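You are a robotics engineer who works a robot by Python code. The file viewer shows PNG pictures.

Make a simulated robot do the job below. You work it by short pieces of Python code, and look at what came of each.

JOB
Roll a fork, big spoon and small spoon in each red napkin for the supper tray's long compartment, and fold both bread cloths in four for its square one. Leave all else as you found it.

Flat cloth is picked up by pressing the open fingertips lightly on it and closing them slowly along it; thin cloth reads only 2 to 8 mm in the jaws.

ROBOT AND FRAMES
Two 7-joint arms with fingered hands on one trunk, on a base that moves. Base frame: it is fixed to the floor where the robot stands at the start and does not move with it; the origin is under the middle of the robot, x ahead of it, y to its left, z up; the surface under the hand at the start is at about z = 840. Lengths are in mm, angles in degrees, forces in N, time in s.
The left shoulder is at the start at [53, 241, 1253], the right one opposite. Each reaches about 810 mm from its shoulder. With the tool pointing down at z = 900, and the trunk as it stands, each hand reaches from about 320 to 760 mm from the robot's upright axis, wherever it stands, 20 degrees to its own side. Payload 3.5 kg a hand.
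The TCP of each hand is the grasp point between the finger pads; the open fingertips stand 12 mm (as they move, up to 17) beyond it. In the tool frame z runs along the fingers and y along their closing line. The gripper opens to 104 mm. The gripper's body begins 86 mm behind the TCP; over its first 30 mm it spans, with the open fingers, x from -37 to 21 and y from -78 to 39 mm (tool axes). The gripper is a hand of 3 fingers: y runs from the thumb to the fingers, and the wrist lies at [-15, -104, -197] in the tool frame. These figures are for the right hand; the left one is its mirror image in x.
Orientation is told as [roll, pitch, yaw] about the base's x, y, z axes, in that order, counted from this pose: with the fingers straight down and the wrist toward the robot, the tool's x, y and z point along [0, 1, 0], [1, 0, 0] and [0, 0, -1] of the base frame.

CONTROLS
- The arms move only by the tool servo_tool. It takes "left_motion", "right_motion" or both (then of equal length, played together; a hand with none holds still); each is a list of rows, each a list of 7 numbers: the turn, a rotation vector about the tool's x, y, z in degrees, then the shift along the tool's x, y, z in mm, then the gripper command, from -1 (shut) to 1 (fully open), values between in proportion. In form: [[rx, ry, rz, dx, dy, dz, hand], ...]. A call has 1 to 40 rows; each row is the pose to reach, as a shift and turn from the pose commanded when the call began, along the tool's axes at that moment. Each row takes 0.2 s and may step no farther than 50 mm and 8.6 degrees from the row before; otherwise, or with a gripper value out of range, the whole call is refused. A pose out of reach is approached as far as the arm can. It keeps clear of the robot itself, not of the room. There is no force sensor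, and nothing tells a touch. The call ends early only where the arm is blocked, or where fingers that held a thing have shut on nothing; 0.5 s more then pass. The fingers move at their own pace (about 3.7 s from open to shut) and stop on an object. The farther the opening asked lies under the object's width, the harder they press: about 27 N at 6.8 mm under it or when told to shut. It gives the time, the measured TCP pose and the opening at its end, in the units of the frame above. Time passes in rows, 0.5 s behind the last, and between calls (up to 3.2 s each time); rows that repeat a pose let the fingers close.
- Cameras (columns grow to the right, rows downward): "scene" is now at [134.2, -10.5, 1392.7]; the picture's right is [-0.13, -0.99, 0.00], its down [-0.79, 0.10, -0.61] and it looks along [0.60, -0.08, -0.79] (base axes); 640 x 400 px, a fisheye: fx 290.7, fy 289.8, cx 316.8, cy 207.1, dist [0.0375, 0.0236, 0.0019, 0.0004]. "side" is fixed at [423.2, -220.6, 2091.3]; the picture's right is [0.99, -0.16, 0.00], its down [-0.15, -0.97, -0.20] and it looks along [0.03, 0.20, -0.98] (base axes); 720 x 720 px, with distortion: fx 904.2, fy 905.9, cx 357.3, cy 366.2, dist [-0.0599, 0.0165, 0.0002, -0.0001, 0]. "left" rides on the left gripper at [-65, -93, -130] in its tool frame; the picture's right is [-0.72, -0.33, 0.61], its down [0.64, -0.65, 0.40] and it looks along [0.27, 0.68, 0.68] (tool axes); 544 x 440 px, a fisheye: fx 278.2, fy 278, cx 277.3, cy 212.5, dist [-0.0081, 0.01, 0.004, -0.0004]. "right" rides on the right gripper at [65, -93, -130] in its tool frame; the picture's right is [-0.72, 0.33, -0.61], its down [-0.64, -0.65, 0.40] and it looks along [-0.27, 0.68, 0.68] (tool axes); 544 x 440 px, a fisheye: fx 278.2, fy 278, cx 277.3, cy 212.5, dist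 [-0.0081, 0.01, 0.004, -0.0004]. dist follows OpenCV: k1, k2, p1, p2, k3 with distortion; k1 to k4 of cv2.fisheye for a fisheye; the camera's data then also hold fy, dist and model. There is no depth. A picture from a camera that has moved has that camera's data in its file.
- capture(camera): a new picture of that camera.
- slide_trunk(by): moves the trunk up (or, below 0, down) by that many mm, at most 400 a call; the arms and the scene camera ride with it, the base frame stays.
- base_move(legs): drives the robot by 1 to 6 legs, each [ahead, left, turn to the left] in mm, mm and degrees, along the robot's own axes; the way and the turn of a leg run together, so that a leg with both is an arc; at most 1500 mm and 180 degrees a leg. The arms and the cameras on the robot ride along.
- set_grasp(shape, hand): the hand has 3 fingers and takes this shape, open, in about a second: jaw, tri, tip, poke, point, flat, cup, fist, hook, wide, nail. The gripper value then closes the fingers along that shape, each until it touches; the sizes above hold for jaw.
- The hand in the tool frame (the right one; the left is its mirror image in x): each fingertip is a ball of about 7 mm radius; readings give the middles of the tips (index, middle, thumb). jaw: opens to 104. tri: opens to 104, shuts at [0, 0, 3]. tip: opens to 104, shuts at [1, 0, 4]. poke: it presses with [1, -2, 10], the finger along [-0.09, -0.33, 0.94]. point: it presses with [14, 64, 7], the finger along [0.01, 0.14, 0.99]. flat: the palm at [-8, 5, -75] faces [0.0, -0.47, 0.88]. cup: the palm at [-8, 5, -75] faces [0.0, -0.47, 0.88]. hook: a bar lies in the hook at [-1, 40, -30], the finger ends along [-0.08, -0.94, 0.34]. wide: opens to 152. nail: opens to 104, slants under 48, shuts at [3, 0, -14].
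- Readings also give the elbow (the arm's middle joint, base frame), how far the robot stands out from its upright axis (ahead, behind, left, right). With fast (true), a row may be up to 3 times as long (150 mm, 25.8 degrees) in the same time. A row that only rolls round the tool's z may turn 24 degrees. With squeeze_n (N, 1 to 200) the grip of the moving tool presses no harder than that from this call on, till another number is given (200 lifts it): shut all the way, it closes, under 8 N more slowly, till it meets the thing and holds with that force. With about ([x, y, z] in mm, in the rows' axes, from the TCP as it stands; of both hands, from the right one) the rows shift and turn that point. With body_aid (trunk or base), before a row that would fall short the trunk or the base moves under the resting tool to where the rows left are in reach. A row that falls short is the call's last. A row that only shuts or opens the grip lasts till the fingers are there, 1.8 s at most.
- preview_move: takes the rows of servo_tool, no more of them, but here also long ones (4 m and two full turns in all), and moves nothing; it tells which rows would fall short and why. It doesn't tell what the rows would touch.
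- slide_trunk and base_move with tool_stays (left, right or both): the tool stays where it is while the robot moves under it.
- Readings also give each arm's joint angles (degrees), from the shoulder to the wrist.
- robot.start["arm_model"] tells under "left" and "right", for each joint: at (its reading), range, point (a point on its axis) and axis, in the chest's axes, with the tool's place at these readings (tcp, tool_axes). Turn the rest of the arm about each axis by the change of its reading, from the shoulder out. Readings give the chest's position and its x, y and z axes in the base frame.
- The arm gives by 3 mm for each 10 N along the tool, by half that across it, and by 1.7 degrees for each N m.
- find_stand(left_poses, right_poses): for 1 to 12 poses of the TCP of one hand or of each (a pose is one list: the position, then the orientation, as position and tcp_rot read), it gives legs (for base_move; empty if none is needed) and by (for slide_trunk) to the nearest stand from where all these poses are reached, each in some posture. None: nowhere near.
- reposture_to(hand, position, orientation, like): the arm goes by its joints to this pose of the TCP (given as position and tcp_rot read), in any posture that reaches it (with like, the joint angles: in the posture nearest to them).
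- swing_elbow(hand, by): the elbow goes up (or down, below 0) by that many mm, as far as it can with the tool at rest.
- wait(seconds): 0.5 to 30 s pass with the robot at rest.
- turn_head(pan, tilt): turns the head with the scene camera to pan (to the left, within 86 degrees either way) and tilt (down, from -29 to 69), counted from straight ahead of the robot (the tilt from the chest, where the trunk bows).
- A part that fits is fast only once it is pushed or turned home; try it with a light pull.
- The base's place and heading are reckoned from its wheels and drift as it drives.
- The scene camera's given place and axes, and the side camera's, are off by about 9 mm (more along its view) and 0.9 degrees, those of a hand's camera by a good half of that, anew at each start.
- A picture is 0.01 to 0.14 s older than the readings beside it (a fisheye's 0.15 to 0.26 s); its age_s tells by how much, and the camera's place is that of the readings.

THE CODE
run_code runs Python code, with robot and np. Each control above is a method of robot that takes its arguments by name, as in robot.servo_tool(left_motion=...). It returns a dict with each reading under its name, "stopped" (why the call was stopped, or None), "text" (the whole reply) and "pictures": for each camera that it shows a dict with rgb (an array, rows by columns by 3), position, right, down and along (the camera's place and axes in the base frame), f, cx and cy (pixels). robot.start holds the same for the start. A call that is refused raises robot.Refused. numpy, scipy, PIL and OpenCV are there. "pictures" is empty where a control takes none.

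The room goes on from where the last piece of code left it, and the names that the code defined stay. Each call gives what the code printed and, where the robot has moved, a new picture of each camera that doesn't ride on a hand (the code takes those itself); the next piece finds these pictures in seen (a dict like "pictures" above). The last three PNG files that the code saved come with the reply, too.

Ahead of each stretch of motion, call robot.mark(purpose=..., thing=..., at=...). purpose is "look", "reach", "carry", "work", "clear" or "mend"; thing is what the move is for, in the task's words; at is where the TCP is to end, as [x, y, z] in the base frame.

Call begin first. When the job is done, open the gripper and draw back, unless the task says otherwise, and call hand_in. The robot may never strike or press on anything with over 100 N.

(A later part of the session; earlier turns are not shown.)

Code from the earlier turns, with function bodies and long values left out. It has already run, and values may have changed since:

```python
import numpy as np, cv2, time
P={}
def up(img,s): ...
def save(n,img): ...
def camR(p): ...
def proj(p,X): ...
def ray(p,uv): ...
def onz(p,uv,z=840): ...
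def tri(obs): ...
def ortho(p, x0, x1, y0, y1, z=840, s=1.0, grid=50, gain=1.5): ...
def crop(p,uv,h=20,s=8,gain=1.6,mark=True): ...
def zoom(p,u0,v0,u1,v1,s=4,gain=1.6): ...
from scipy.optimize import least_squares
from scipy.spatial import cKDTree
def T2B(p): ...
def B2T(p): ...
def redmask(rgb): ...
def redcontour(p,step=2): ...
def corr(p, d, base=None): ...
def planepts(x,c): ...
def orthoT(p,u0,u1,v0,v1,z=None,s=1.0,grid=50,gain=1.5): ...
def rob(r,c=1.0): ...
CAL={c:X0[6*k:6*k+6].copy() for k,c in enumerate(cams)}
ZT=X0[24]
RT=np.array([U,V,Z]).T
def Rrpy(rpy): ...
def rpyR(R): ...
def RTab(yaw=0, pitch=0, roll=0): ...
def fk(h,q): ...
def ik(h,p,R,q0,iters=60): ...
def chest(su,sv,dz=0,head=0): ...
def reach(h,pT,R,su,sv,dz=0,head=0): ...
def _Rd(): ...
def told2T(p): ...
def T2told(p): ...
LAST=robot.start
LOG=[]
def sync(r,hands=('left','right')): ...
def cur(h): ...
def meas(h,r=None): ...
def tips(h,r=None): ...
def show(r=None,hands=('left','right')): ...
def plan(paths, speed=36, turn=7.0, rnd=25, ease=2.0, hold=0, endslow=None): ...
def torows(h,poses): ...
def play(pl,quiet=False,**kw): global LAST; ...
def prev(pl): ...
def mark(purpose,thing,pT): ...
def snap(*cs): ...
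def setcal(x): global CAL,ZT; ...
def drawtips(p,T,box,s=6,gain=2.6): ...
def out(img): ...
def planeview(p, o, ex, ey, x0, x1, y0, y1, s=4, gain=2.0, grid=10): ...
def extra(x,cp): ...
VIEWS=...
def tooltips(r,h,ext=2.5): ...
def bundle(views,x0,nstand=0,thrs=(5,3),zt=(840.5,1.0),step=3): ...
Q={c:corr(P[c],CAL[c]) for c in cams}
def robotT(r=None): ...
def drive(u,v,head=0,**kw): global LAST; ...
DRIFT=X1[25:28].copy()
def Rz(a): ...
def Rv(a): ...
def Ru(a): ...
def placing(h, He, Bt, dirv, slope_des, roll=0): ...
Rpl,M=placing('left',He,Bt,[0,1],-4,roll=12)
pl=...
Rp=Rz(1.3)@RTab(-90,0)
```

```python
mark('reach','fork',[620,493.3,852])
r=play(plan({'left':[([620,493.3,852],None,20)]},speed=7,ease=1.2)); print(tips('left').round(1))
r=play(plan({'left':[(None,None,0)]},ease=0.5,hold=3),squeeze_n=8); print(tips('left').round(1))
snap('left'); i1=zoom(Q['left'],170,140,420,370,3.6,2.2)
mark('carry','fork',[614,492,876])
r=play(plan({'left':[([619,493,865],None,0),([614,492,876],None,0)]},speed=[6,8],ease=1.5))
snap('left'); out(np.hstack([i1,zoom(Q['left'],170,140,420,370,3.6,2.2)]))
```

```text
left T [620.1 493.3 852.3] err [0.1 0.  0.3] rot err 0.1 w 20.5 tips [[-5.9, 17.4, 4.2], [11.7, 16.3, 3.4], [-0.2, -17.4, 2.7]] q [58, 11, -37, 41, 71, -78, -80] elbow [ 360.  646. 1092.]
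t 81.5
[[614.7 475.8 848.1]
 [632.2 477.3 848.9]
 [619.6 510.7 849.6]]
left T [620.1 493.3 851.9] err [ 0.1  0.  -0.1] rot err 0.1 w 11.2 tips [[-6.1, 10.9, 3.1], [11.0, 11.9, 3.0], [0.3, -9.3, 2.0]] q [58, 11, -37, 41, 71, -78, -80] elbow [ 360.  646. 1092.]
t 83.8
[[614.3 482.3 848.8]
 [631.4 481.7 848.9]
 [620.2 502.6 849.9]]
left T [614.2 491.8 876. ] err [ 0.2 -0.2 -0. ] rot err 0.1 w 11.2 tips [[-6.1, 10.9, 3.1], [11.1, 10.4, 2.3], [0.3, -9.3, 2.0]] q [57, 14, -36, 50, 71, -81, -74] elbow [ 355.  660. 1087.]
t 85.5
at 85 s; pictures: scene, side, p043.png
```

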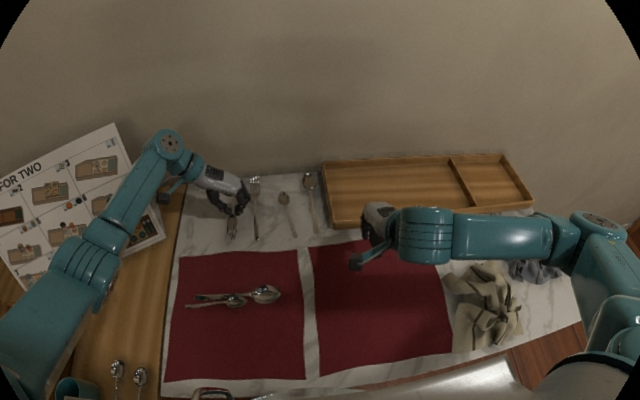

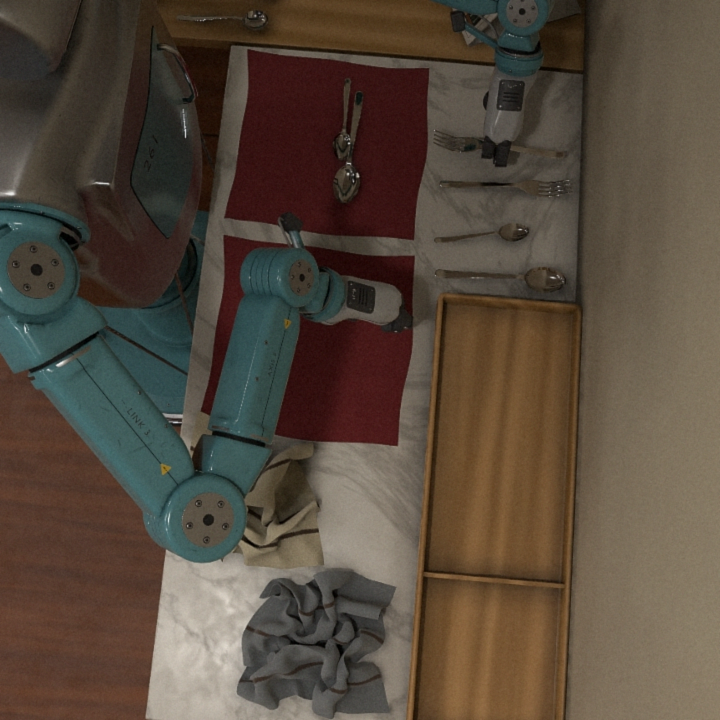

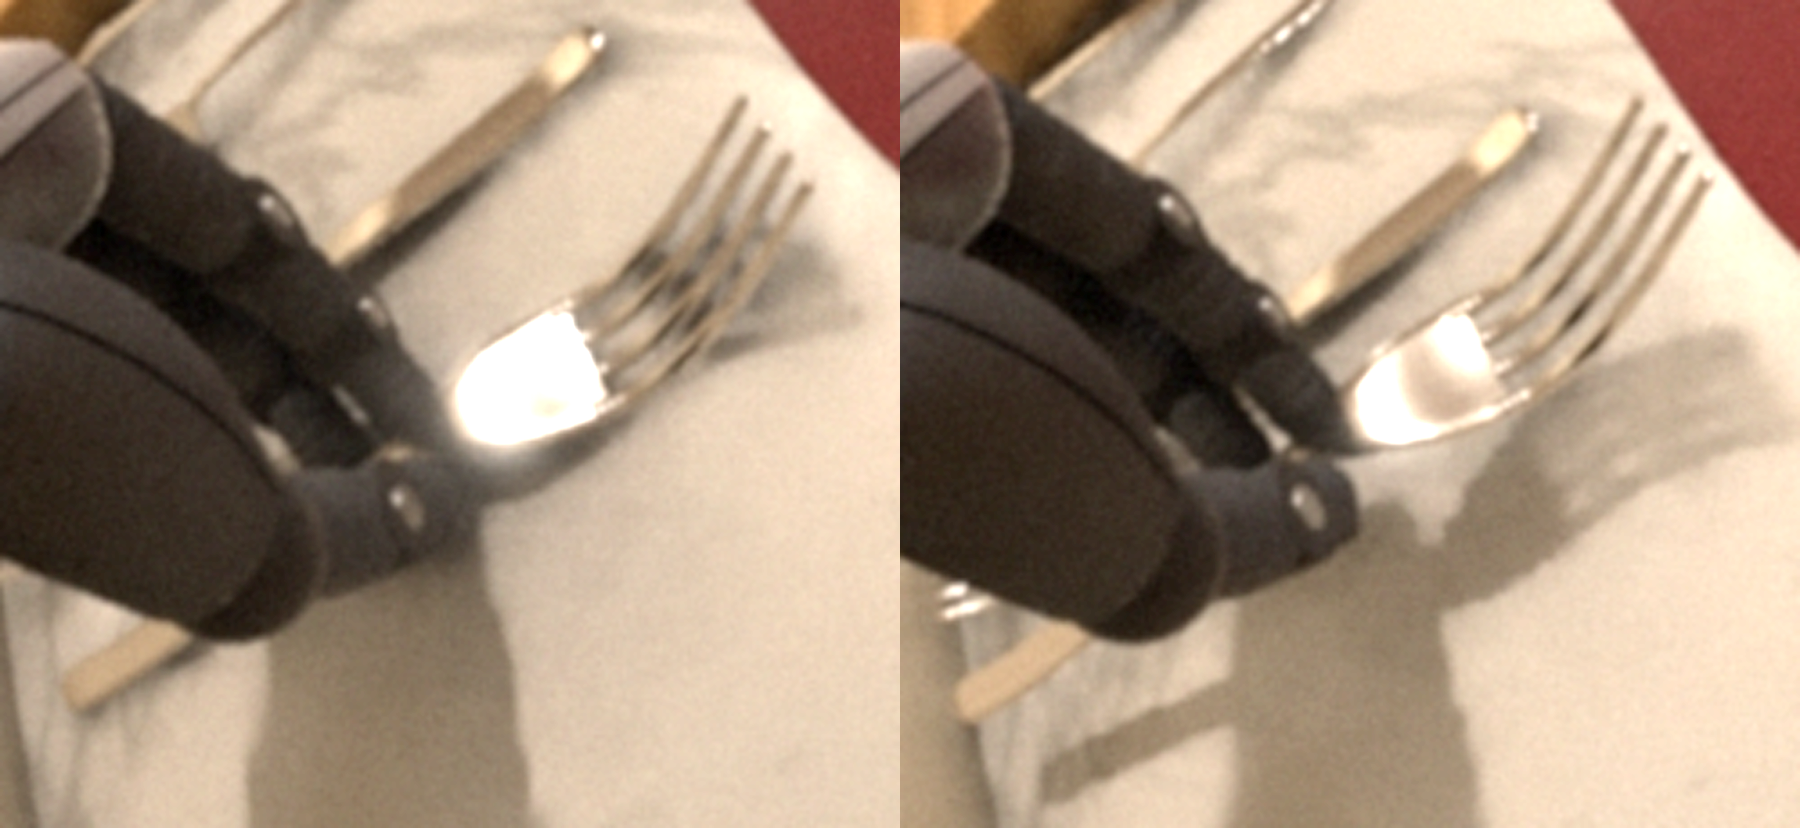

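```python
Rpl=Rv(0)@Rz(91.4-5)@cur('left')[1]; print(rpyR(RT.T@Rpl))
mark('carry','fork',[412,471,863.5])
pl=plan({'left':[([590,490,900],Rz(8)@cur('left')[1],0),([425,473,895],Rpl,0),([412,471,876],None,0),([412,471,863.5],None,0)]},speed=[18,25,12,5],turn=6.5,ease=2)
r=play(pl)
snap('left','right','scene'); out(zoom(Q['left'],130,140,420,400,3.5,2.4))
```

```text
[ 0.   0.  -2.3]
left T [412.4 470.6 863.7] err [ 0.4 -0.4  0.2] rot err 0.2 w 11.2 tips [[-6.1, 10.9, 3.1], [11.1, 10.4, 2.3], [0.3, -9.3, 2.0]] q [4, 17, -39, 130, -11, -89, 39] elbow [124. 675. 959.]
t 89.9
at 90 s; pictures: scene, side, p044.png
```

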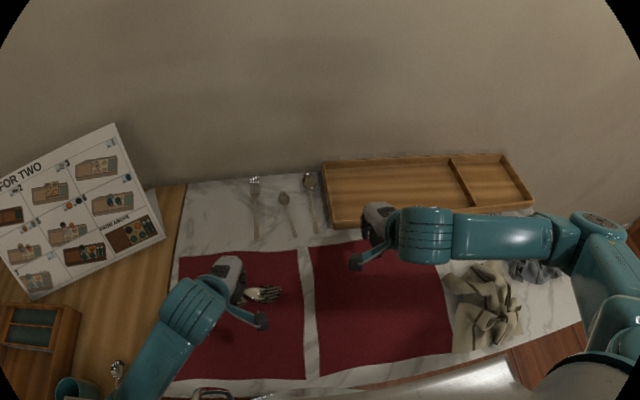

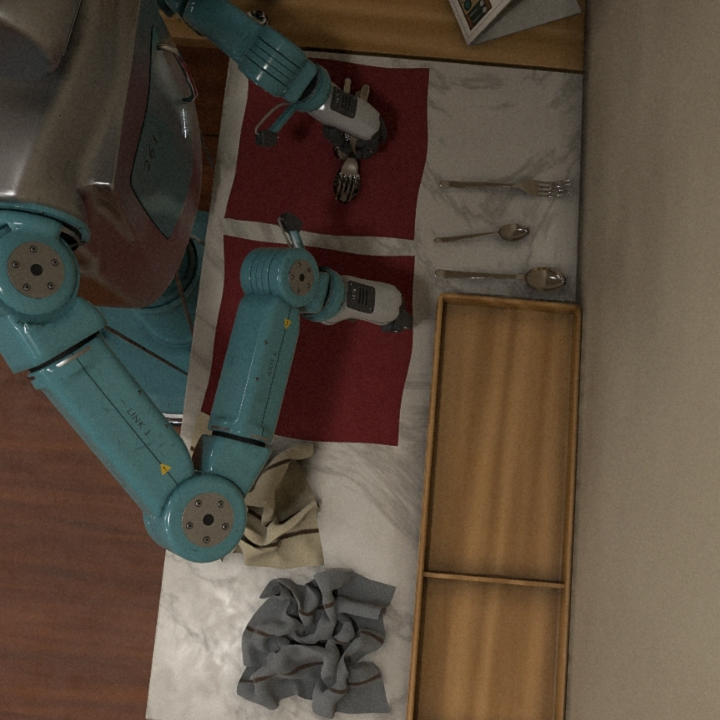

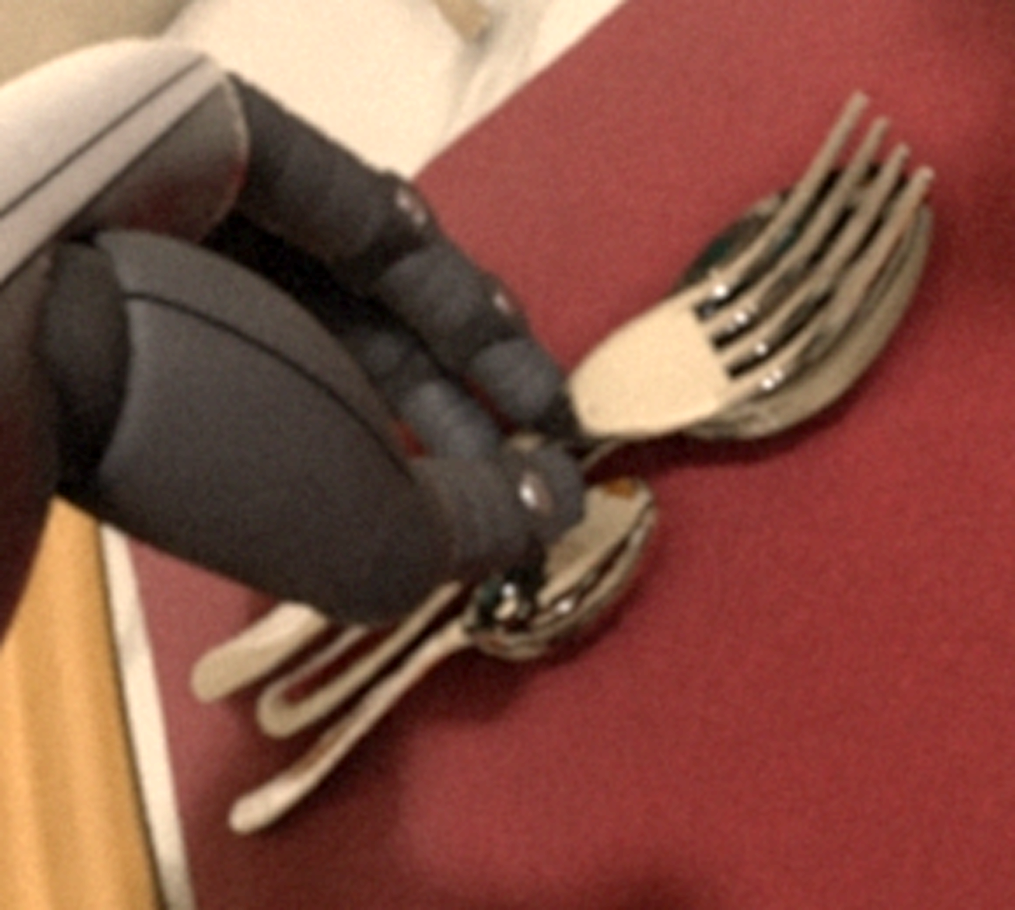

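```python
sc0=corr(VIEWS[1][1],CAL['scene']); sd0=corr(VIEWS[0][1],CAL['side']); l0=corr(VIEWS[2][1],CAL['left'])
im=zoom(sc0,0,250,90,400,7,2).copy()
for (u,v) in [(70,725),(190,815)]:
    for z in range(840,980,20):
        uv=proj(sc0,T2B([u,v,z])); cv2.circle(im,tuple(np.round((uv-[0,250])*7).astype(int).tolist()),2,(255,0,0),-1)
out(im)
print('stick base side',B2T(onz(sd0,(146,4),840)).round(),'scene',B2T(onz(sc0,(27,346),840)).round())
print('orange',B2T(onz(sd0,(100,2),850)).round(),'black',B2T(onz(sd0,(40,3),850)).round())
b=B2T(onz(sc0,(27,346),840))[0]
for z in (900,920,940,960,980): print(z,proj(sc0,T2B([b[0],b[1],z])).round())
c=B2T(onz(sc0,(25,291),840))[0]; print(c)
for z in (900,920,940,960): print(z,proj(sc0,T2B([c[0],c[1],z])).round())
```

```text
stick base side [[ 66. 696. 840.]] scene [[ 63. 701. 840.]]
orange [[ -4. 687. 850.]] black [[-97. 678. 850.]]
900 [  8. 339.]
920 [  1. 336.]
940 [ -6. 333.]
960 [-13. 331.]
980 [-21. 327.]
[186.5798937  805.73376621 840.        ]
900 [  9. 281.]
920 [  3. 278.]
940 [ -3. 274.]
960 [ -9. 270.]
at 90 s; pictures: p045.png
```

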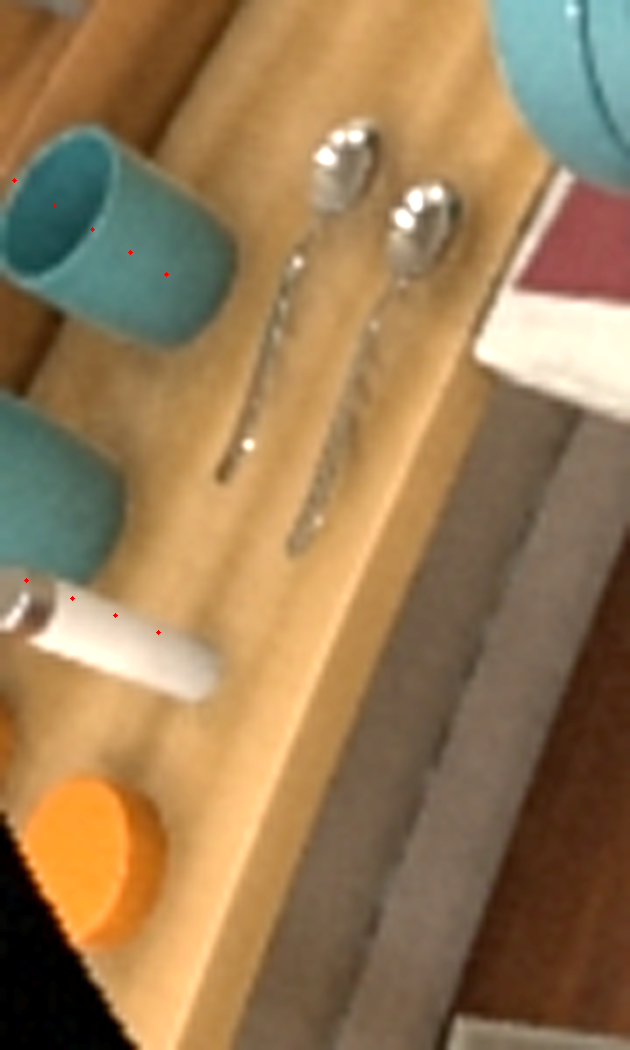

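```python
mark('clear','fork',[470,540,915])
r=play(plan({'left':[([412,471,863.5],None,22),([416,472,890],None,24),([470,540,915],RTab(-5),28)]},speed=[3,10,28],ease=1.5))
def elbow(h,by):
    global LAST
    r=robot.swing_elbow(hand=h,by=by); LAST=r; LOG.append(r); show(r,(h,)); return r
e=told2T(r['left_elbow'])
r=elbow('left',float(1120-e[2]))
```

```text
left T [470.1 539.4 915.2] err [ 0.1 -0.6  0.2] rot err 0.2 w 26.0 tips [[-5.9, 19.9, 4.7], [10.9, 20.9, 4.2], [0.5, -20.6, 3.7]] q [14, 24, -25, 130, 10, -92, 30] elbow [173. 715. 979.]
t 93.1
left T [470.1 539.7 914.9] err [ 0.1 -0.3 -0.1] rot err 0.3 w 26.0 tips [[-5.9, 19.9, 4.7], [10.9, 20.9, 4.2], [0.2, -22.6, 2.6]] q [55, 52, -77, 130, 24, -78, 73] elbow [ 267.  825. 1123.]
t 94.8
at 95 s; pictures: scene, side
```

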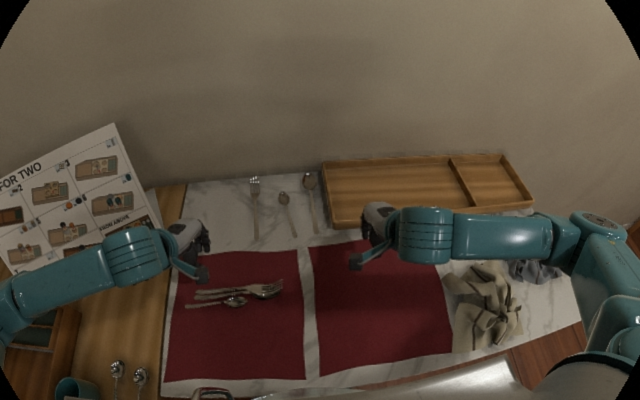

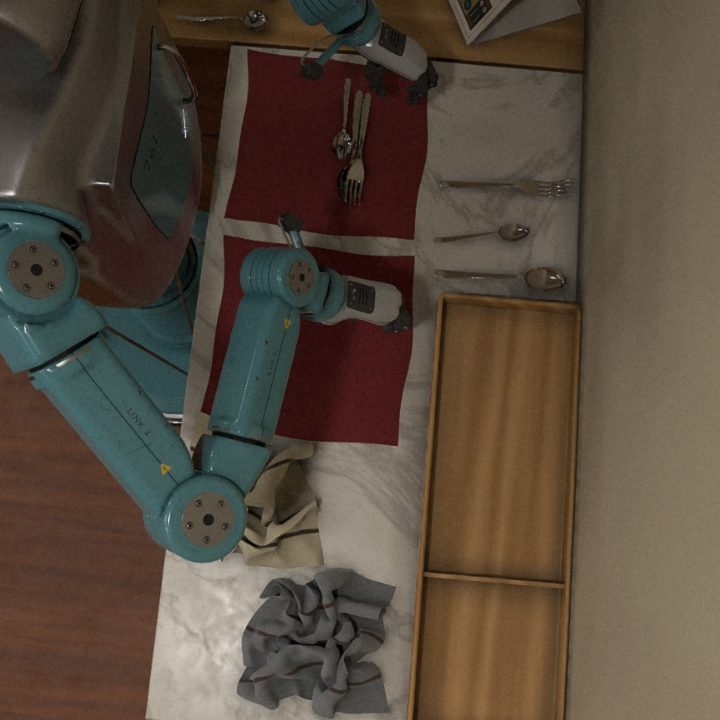

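```python
mark('reach','red napkin',[470,540,915])
r=drive(-62,385,0,tool_stays='both')
```

```text
leg [-121.2   21.6] -0.9
left T [469.8 539.6 915.2] err [0. 0. 0.] rot err 0.0 w 26.0 tips [[-5.9, 19.9, 4.7], [10.9, 20.9, 4.2], [0.2, -22.6, 2.6]] q [63, 40, -74, 103, 33, -70, 60] elbow [ 205.  792. 1124.]
right T [460.1 200.8 924.6] err [0. 0. 0.] rot err 0.0 w 30.1 tips [[5.6, 22.5, 4.3], [-10.9, 22.1, 3.7], [0.4, -22.4, 3.1]] q [65, 43, -77, 107, 33, -72, 67] elbow [ 198.  -45. 1139.]
t 98.0
robot [-61.3 384.2  -0.3]
at 98 s; pictures: scene, side
```

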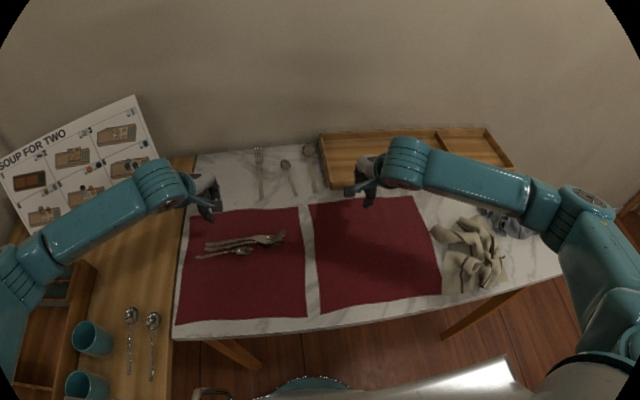

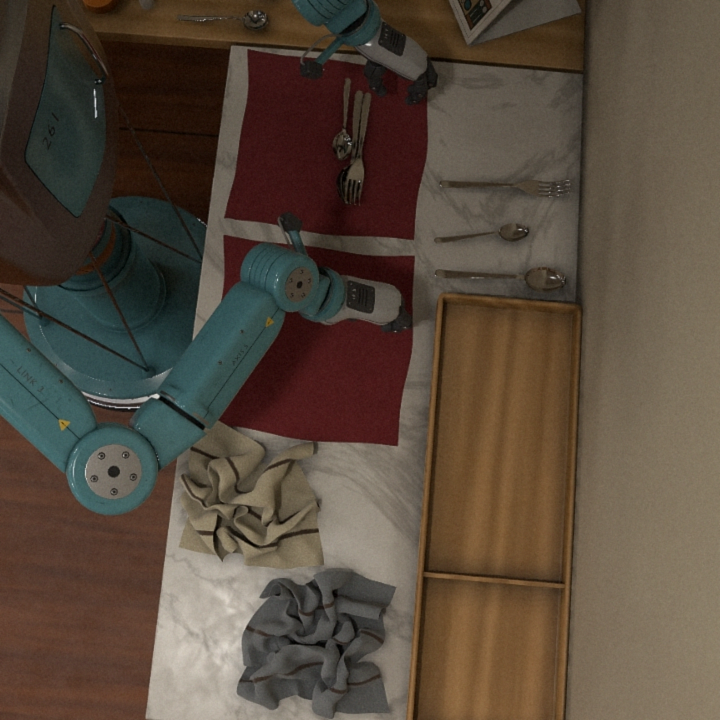

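```python
def fitdrift(cs=('left','right','scene'),thrs=(10,5,3)):
    global DRIFT
    snap('side',*cs); ps,ns=redcontour(P['side']); qs=Q['side']
    B=onz(qs,ps,ZT)[:,:2]; C={c:redcontour(P[c]) for c in cs}; d=DRIFT.copy()
    def nrm(q,pts,n):
        A=onz(q,pts,ZT)[:,:2]; t=np.stack([-n[:,1],n[:,0]],-1); Tn=onz(q,pts+t*.5,ZT)[:,:2]-A
        N=np.stack([Tn[:,1],-Tn[:,0]],-1);N/=np.linalg.norm(N,axis=1)[:,None]
        return A,N*np.sign(((onz(q,pts+n*.5,ZT)[:,:2]-A)*N).sum(1))[:,None]
    B,NB=nrm(qs,ps,ns); tr=cKDTree(np.hstack([B,NB*20]))
    for thr in thrs:
        prs={}
        for c in cs:
            if len(C[c][0])==0: continue
            A,NA=nrm(corr(P[c],CAL[c],d),*C[c]); dd,j=tr.query(np.hstack([A,NA*20])); ok=dd<thr+3; prs[c]=(np.where(ok)[0],j[ok])
        f=lambda d:np.concatenate([rob(((onz(corr(P[c],CAL[c],d),C[c][0][i],ZT)[:,:2]-B[j])*NB[j]).sum(1)) for c,(i,j) in prs.items()])
        s=least_squares(f,d); d=s.x
    print('drift',d.round(2),'rms',s.fun.std().round(2),{c:len(v[0]) for c,v in prs.items()}); DRIFT=d; snap(*cs)
fitdrift()
out(orthoT(Q['side'],200,560,320,660,s=3.5,gain=1.9,grid=20))
out(np.hstack([zoom(Q['scene'],0,250,200,400,5,2.0)[:750],zoom(Q['side'],0,0,280,250,3,2.0)]))
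```

```text
drift [-1.47 -3.38  0.22] rms 0.56 {'left': 191, 'right': 209, 'scene': 280}
at 98 s; pictures: p046.png, p047.png
```

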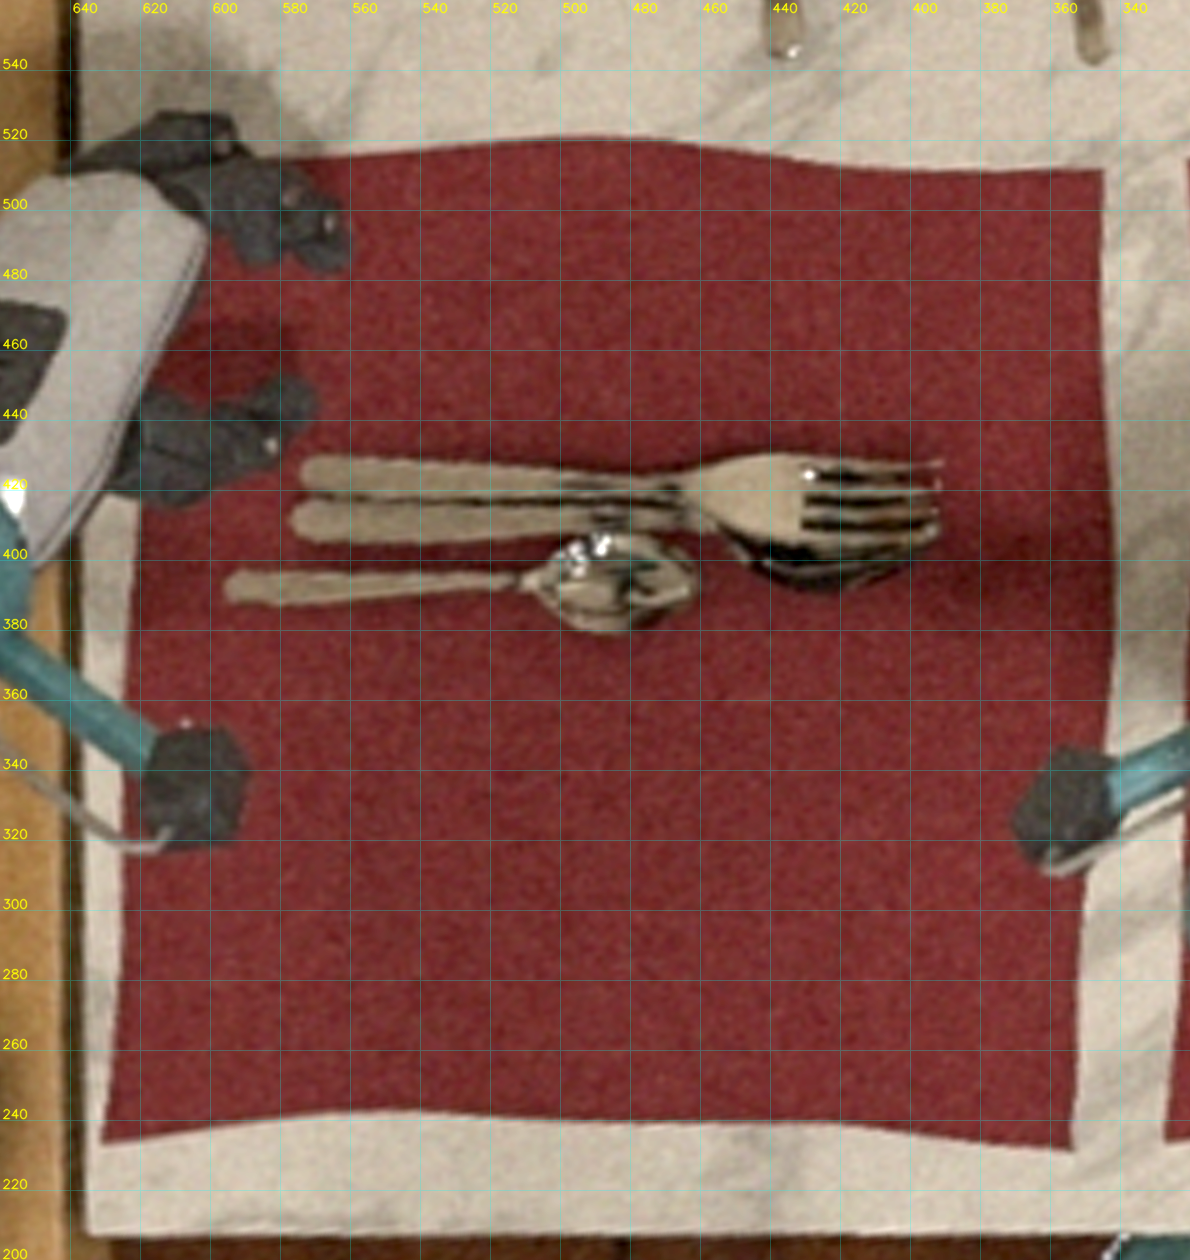

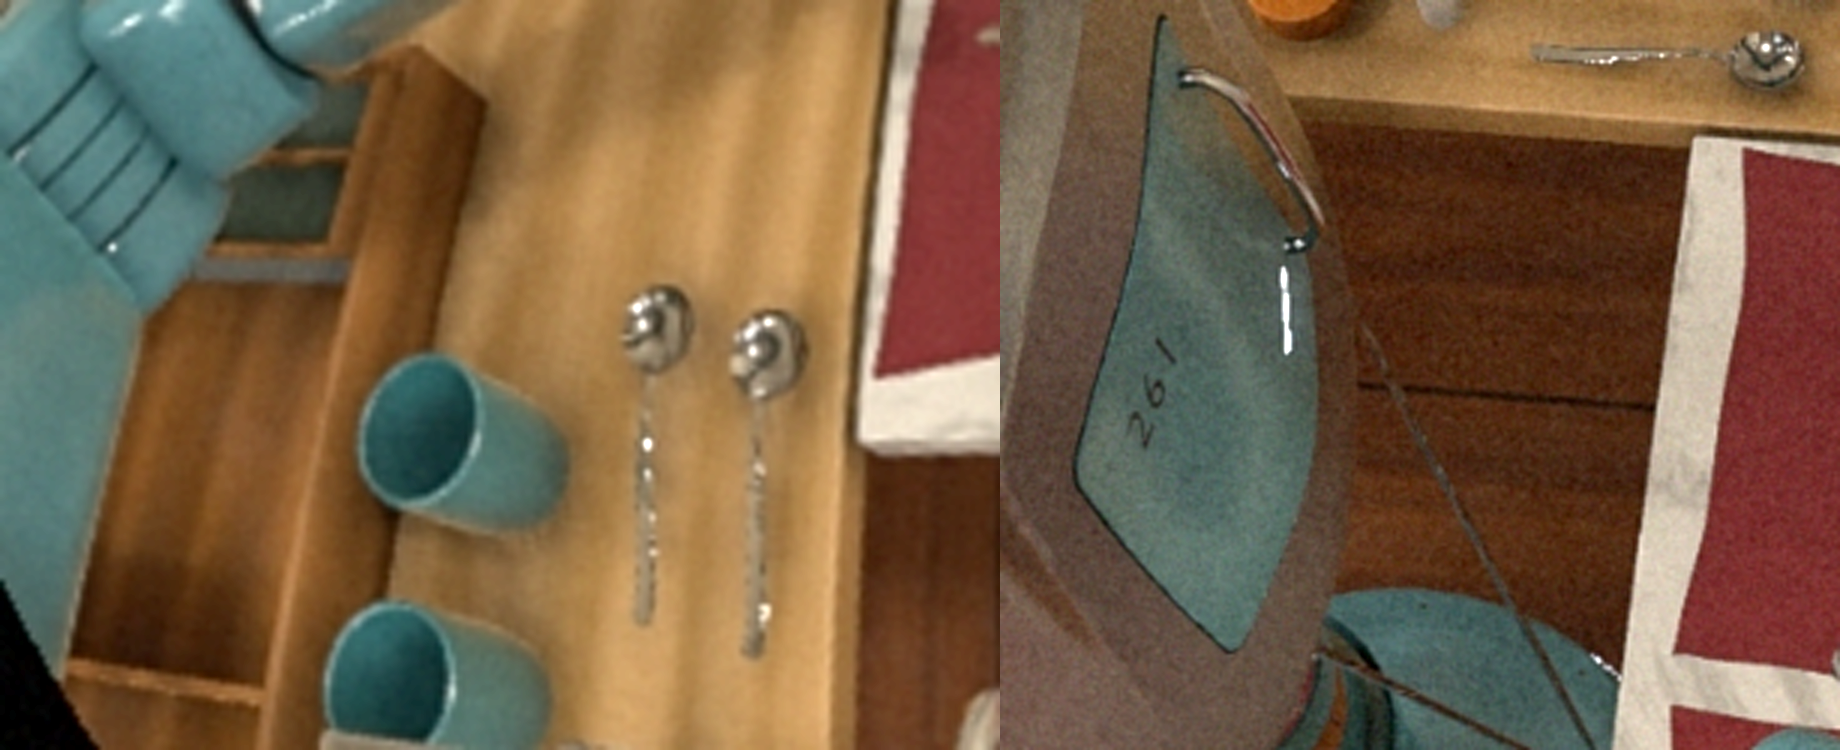

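```python
def both(pl_,pr_,Rl=None,Rr=None,w=None): return (pl_,Rl,w),(pr_,Rr,w)
def pinch(hands,w0,sq=15,dz=0,dp=None):
    ws=[];w=w0
    while w-3.6>=11.5: w-=3.6; ws+=[w,w]
    ws+=[0]*5
    pl={}
    for h in hands:
        p,R,_=cur(h); d=np.zeros(3) if dp is None else np.array(dp[h],float)
        fr=lambda i,w: min(1,(w0-w)/w0 if w>0 else (1-(ws[-6]/w0)*max(0,(len(ws)-4-i))/2))
        pl[h]=[(p+(d+[0,0,dz])*fr(i,w),R,w) for i,w in enumerate(ws)]
    return play(pl,squeeze_n=sq)
mark('reach','red napkin',[486,376,851.3])
pl=plan({'left':[([490,594,880],RTab(0),27),([490,594,851.3],None,27)],'right':[([484,370,885],RTab(0),27),([486,376,851.3],None,27)]},speed=[32,8],ease=2)
r=play(pl)
snap('left','right'); i1=np.hstack([zoom(Q['left'],150,150,400,350,3.5,2.4),zoom(Q['right'],150,150,400,350,3.5,2.4)]); out(i1)
```

```text
left T [489.5 593.5 852.8] err [-0.5 -0.5  1.5] rot err 0.3 w 26.0 tips [[-5.9, 19.9, 4.7], [10.9, 20.9, 4.2], [0.2, -22.6, 2.6]] q [57, 41, -73, 91, 30, -59, 59] elbow [ 186.  796. 1107.]
right T [485.9 376.  852.3] err [-0.1 -0.   1. ] rot err 0.2 w 27.6 tips [[5.7, 20.0, 3.9], [-10.7, 21.0, 4.4], [0.3, -22.2, 3.4]] q [63, 8, -82, 75, 23, -70, 74] elbow [ 245.  121. 1095.]
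t 100.8
at 101 s; pictures: scene, side, p048.png
```

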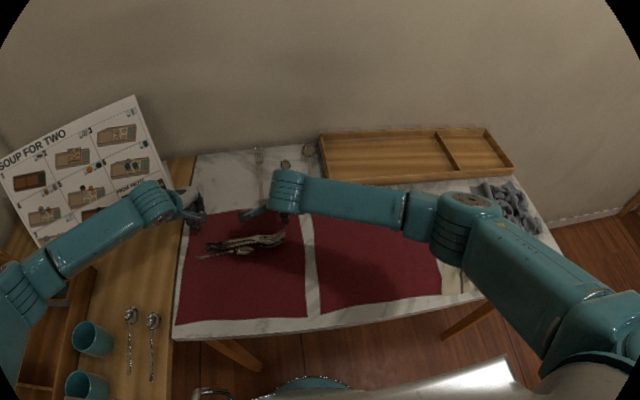

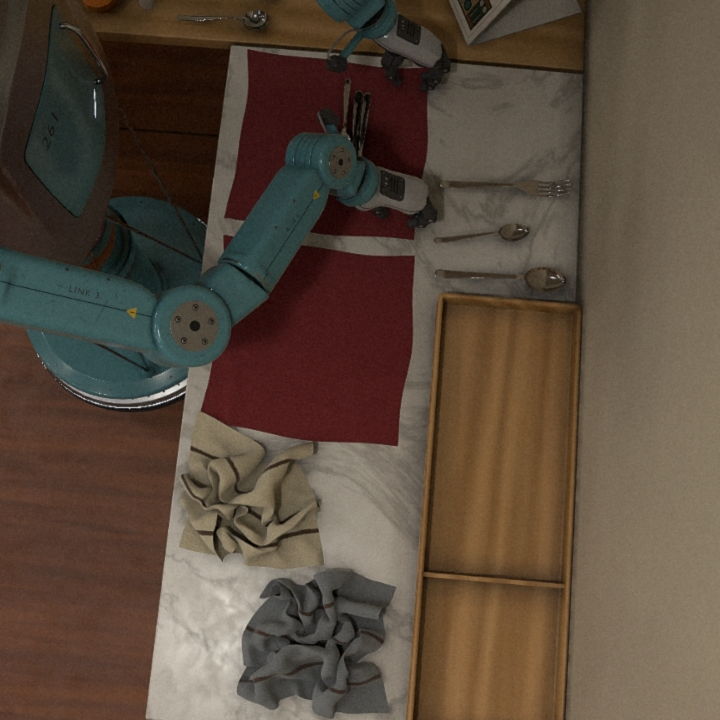

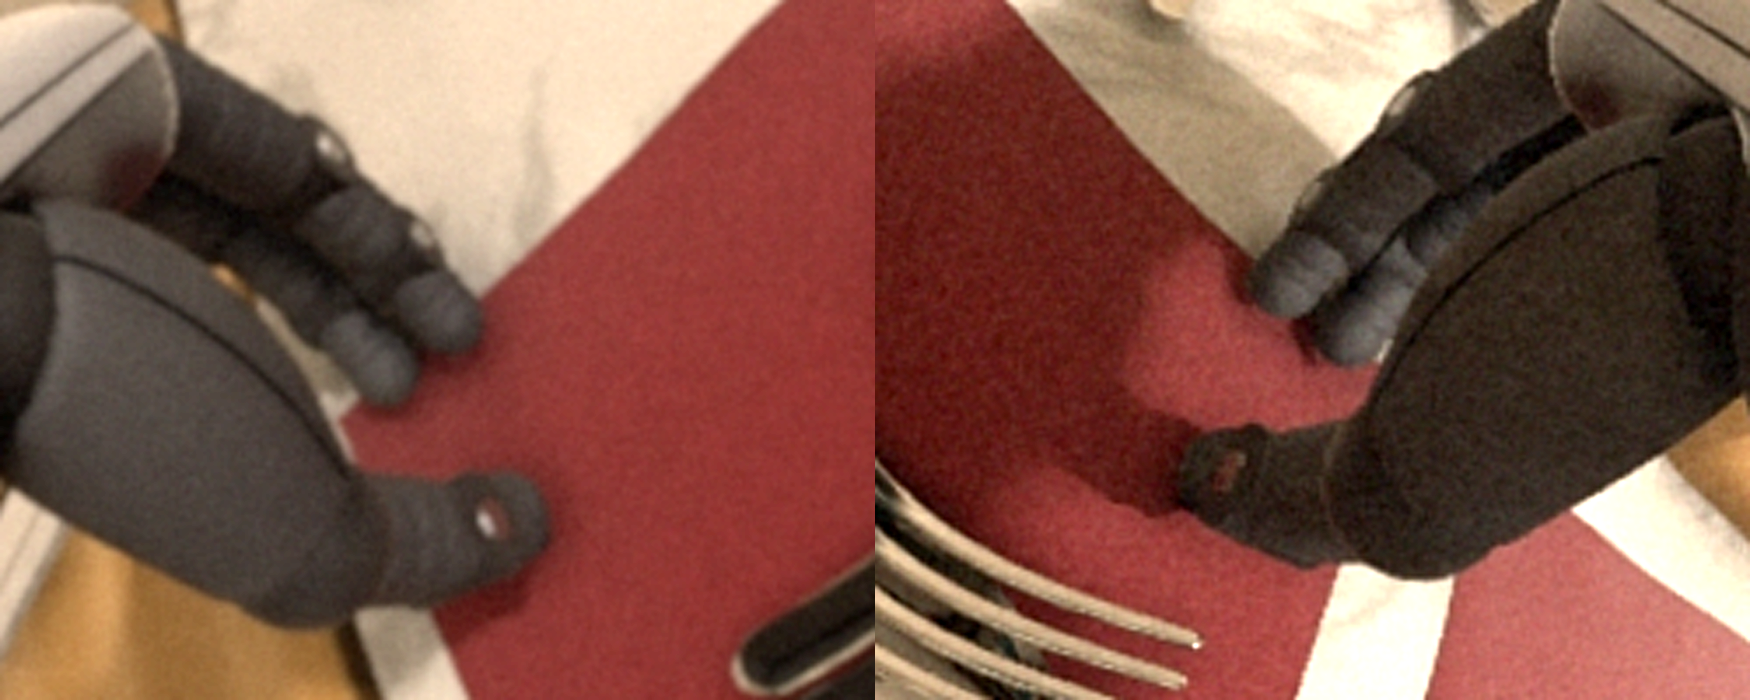

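```python
mark('work','red napkin',[474,376,851])
r=play(plan({'left':[(None,RTab(0,-3),None)],'right':[(None,RTab(0,-3),None)]},ease=0.3),quiet=True)
r=pinch(['left','right'],27,sq=15,dz=-0.8,dp={'left':[-11,0,0],'right':[-11,0,0]})
snap('left','right'); i1=np.hstack([zoom(Q['left'],130,130,440,370,2.9,2.4),zoom(Q['right'],100,130,410,370,2.9,2.4)]); out(i1)
```

```text
left T [479.1 593.2 853.3] err [ 0.1 -0.8  2.8] rot err 0.1 w 0.0 tips [[-5.7, 3.9, 4.9], [10.5, 2.6, 3.5], [-0.3, -5.2, 4.0]] q [54, 43, -73, 96, 24, -59, 64] elbow [ 174.  805. 1102.]
right T [474.8 376.7 852.6] err [-0.2  0.7  2.1] rot err 0.3 w 0.0 tips [[5.1, 2.7, 4.3], [-10.8, 1.0, 4.2], [-1.9, -4.1, 3.5]] q [61, 10, -84, 80, 18, -72, 78] elbow [ 239.  112. 1087.]
t 104.6
at 105 s; pictures: scene, side, p049.png
```

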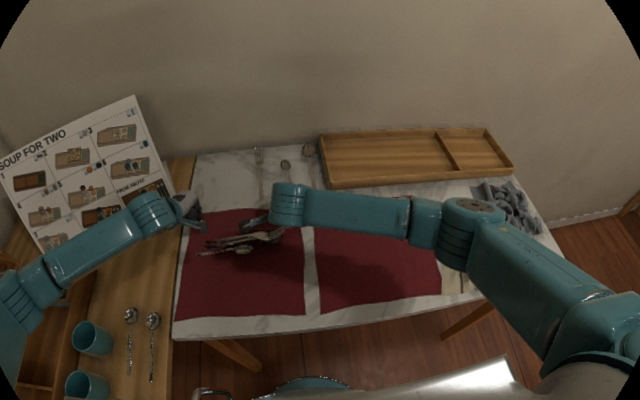

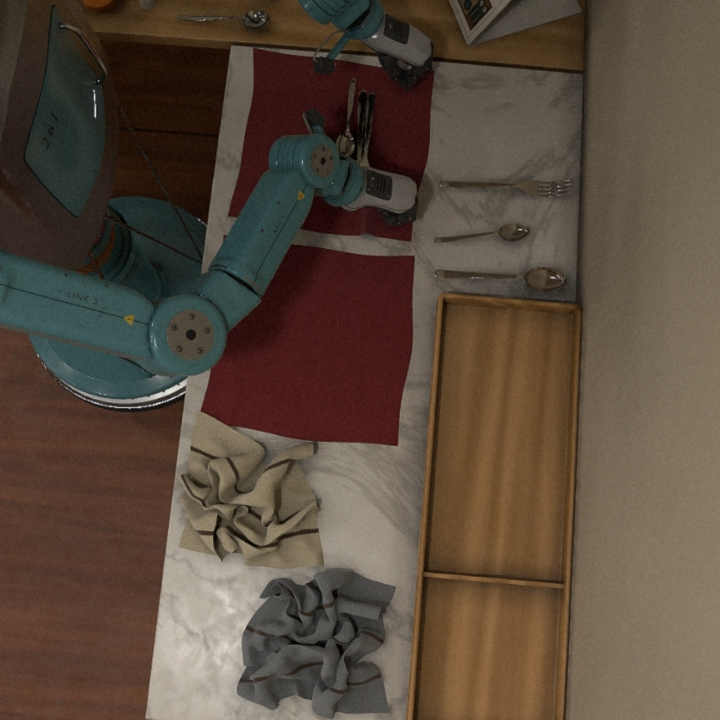

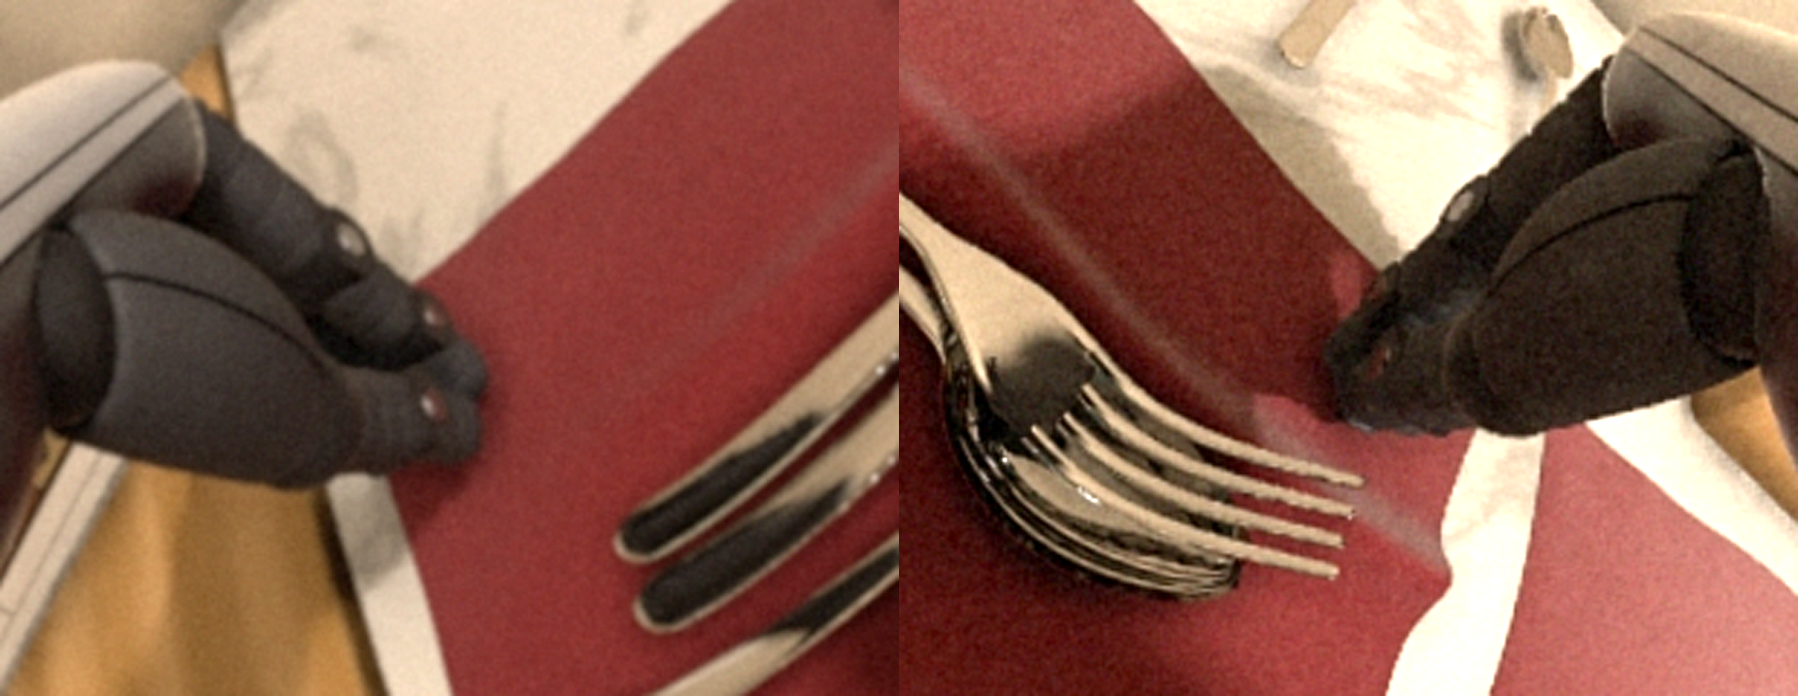

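```python
snap('left','right','side','scene')
out(np.vstack([orthoT(Q[c],400,550,320,660,s=4,gain=2.0,grid=10) for c in ['left','right','side']]))
```

```text
at 107 s; pictures: p050.png
```

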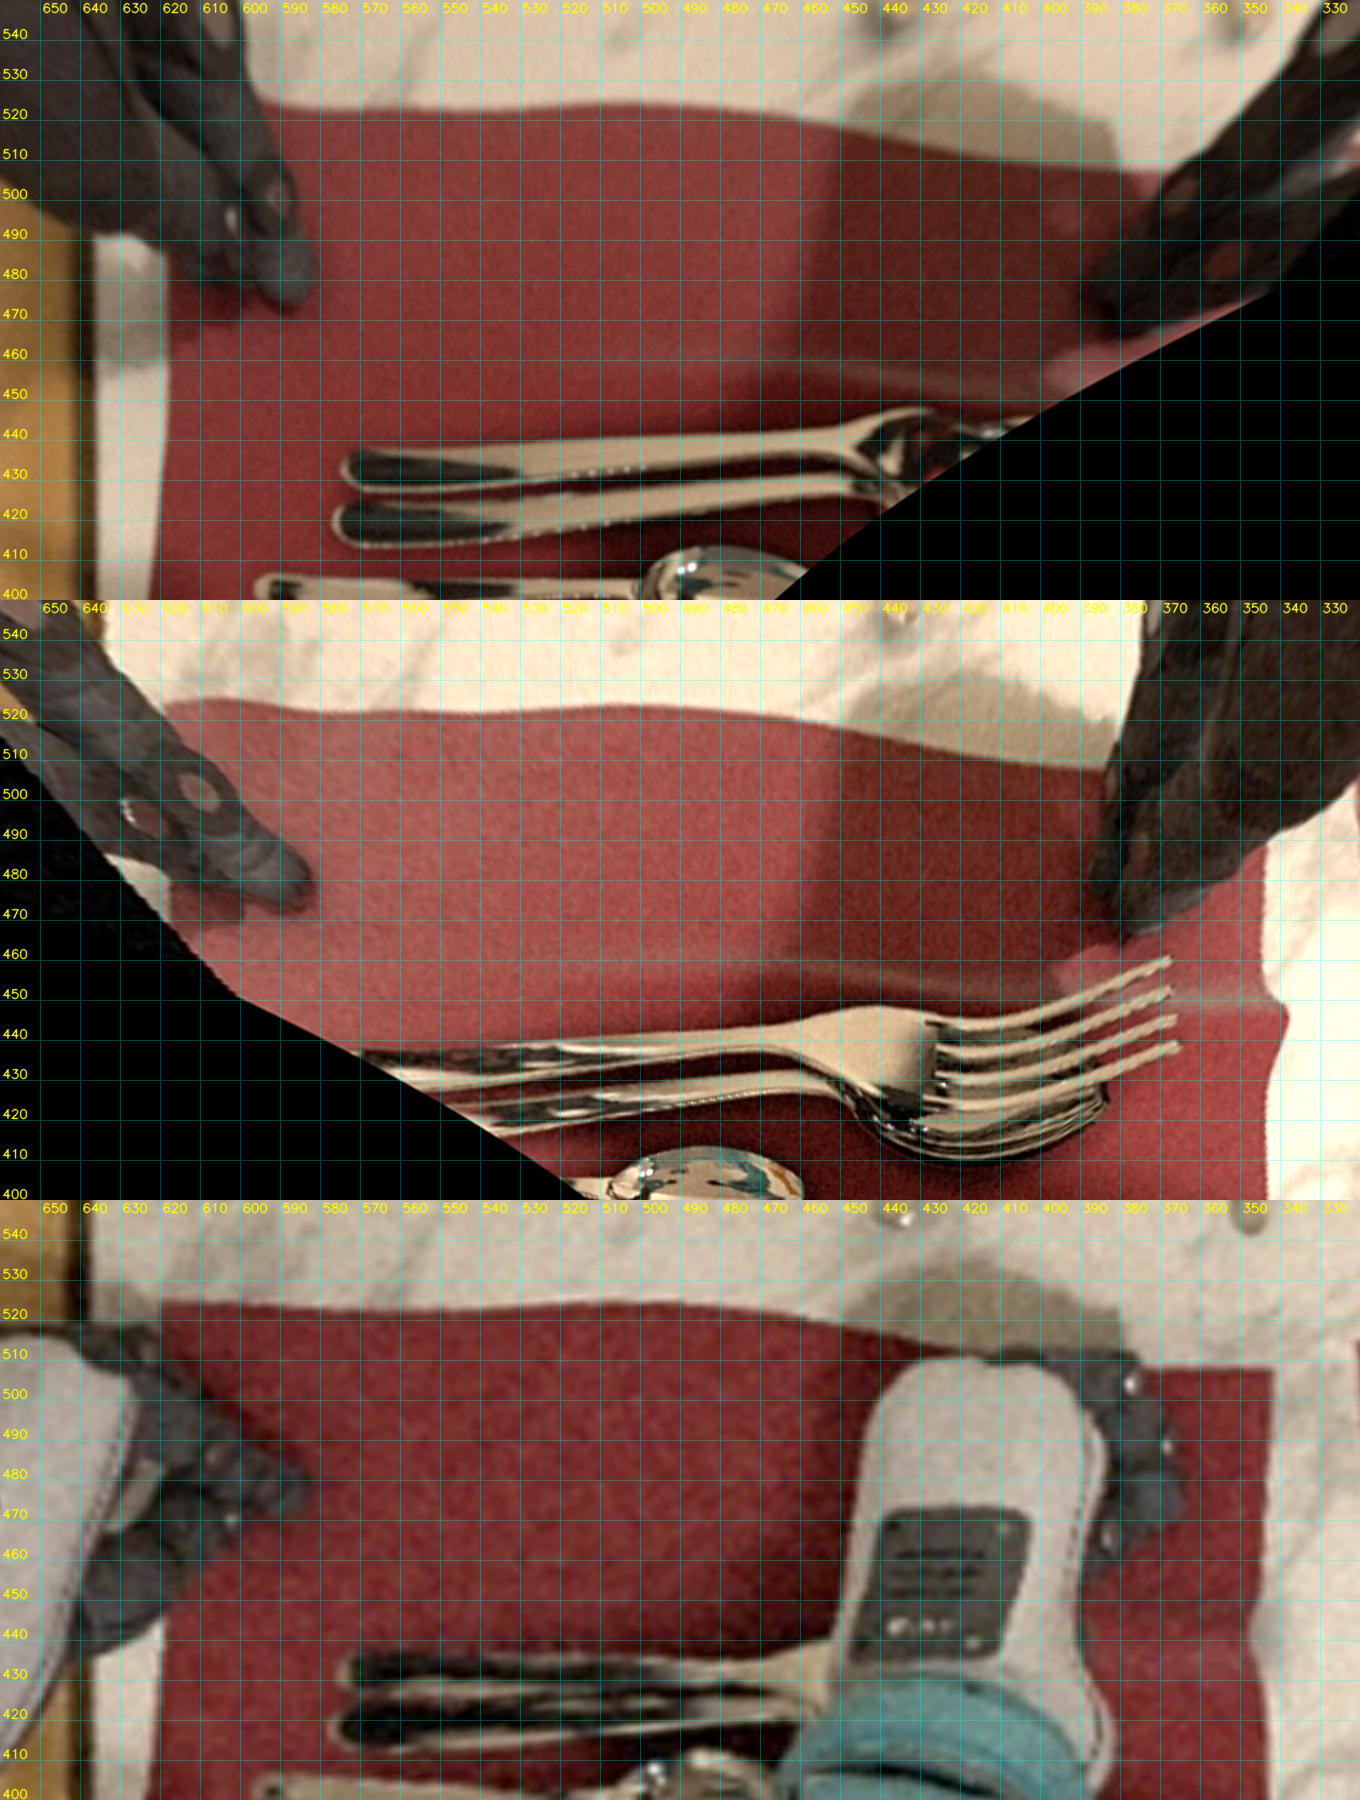

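```python
mark('mend','red napkin',[479,376,849.5])
pl=plan({'left':[([479,594,861],RTab(0,1),0),([494,594,861],None,30),([494,594,849.5],None,30)],'right':[([475,376,861],RTab(0,1),0),([479,376,861],None,30),([479,376,849.5],None,30)]},speed=[9,10,6],ease=0.8)
r=play(pl)
def closerows(hands,ws,dp):
    pl={}
    for h in hands:
        p,R,w0=cur(h); pl[h]=[(p+np.array(dp[h],float)*(w0-max(w,0)),R,w) for w in ws]
    return pl
r=play(closerows(['left','right'],[26.5,23,19.5,16,16],{'left':[-.5,0,0],'right':[-.5,0,0]}),squeeze_n=20)
snap('left','right'); i1=np.hstack([zoom(Q['left'],130,130,440,370,2.9,2.4),zoom(Q['right'],100,130,410,370,2.9,2.4)]); out(i1)
out(np.vstack([orthoT(Q[c],420,550,320,660,s=4,gain=2.0,grid=10) for c in ['left','right']]))
```

```text
left T [494.8 593.  853.1] err [ 0.8 -1.   3.6] rot err 0.4 w 27.3 tips [[-6.3, 21.8, 4.5], [11.5, 21.8, 4.1], [-0.3, -23.7, 2.4]] q [58, 40, -74, 90, 31, -58, 59] elbow [ 190.  793. 1109.]
right T [479.5 376.3 852.1] err [0.5 0.3 2.6] rot err 0.4 w 29.8 tips [[5.3, 21.7, 4.2], [-10.4, 22.0, 3.5], [-1.2, -21.7, 3.1]] q [62, 9, -82, 76, 23, -71, 74] elbow [ 243.  118. 1092.]
t 109.4
left T [486.8 594.  851. ] err [-0.2 -0.   1.5] rot err 0.1 w 10.8 tips [[-5.9, 8.4, 1.3], [11.1, 11.0, 1.5], [-0.1, -2.6, -0.4]] q [57, 41, -74, 91, 31, -59, 60] elbow [ 187.  796. 1108.]
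right T [471.8 376.6 851.5] err [-0.2  0.6  2. ] rot err 0.3 w 16.1 tips [[6.4, 12.3, 2.6], [-10.9, 14.2, 4.7], [0.2, -14.6, 1.8]] q [62, 10, -82, 78, 23, -73, 74] elbow [ 241.  116. 1089.]
t 110.9
at 111 s; pictures: scene, side, p051.png, p052.png
```

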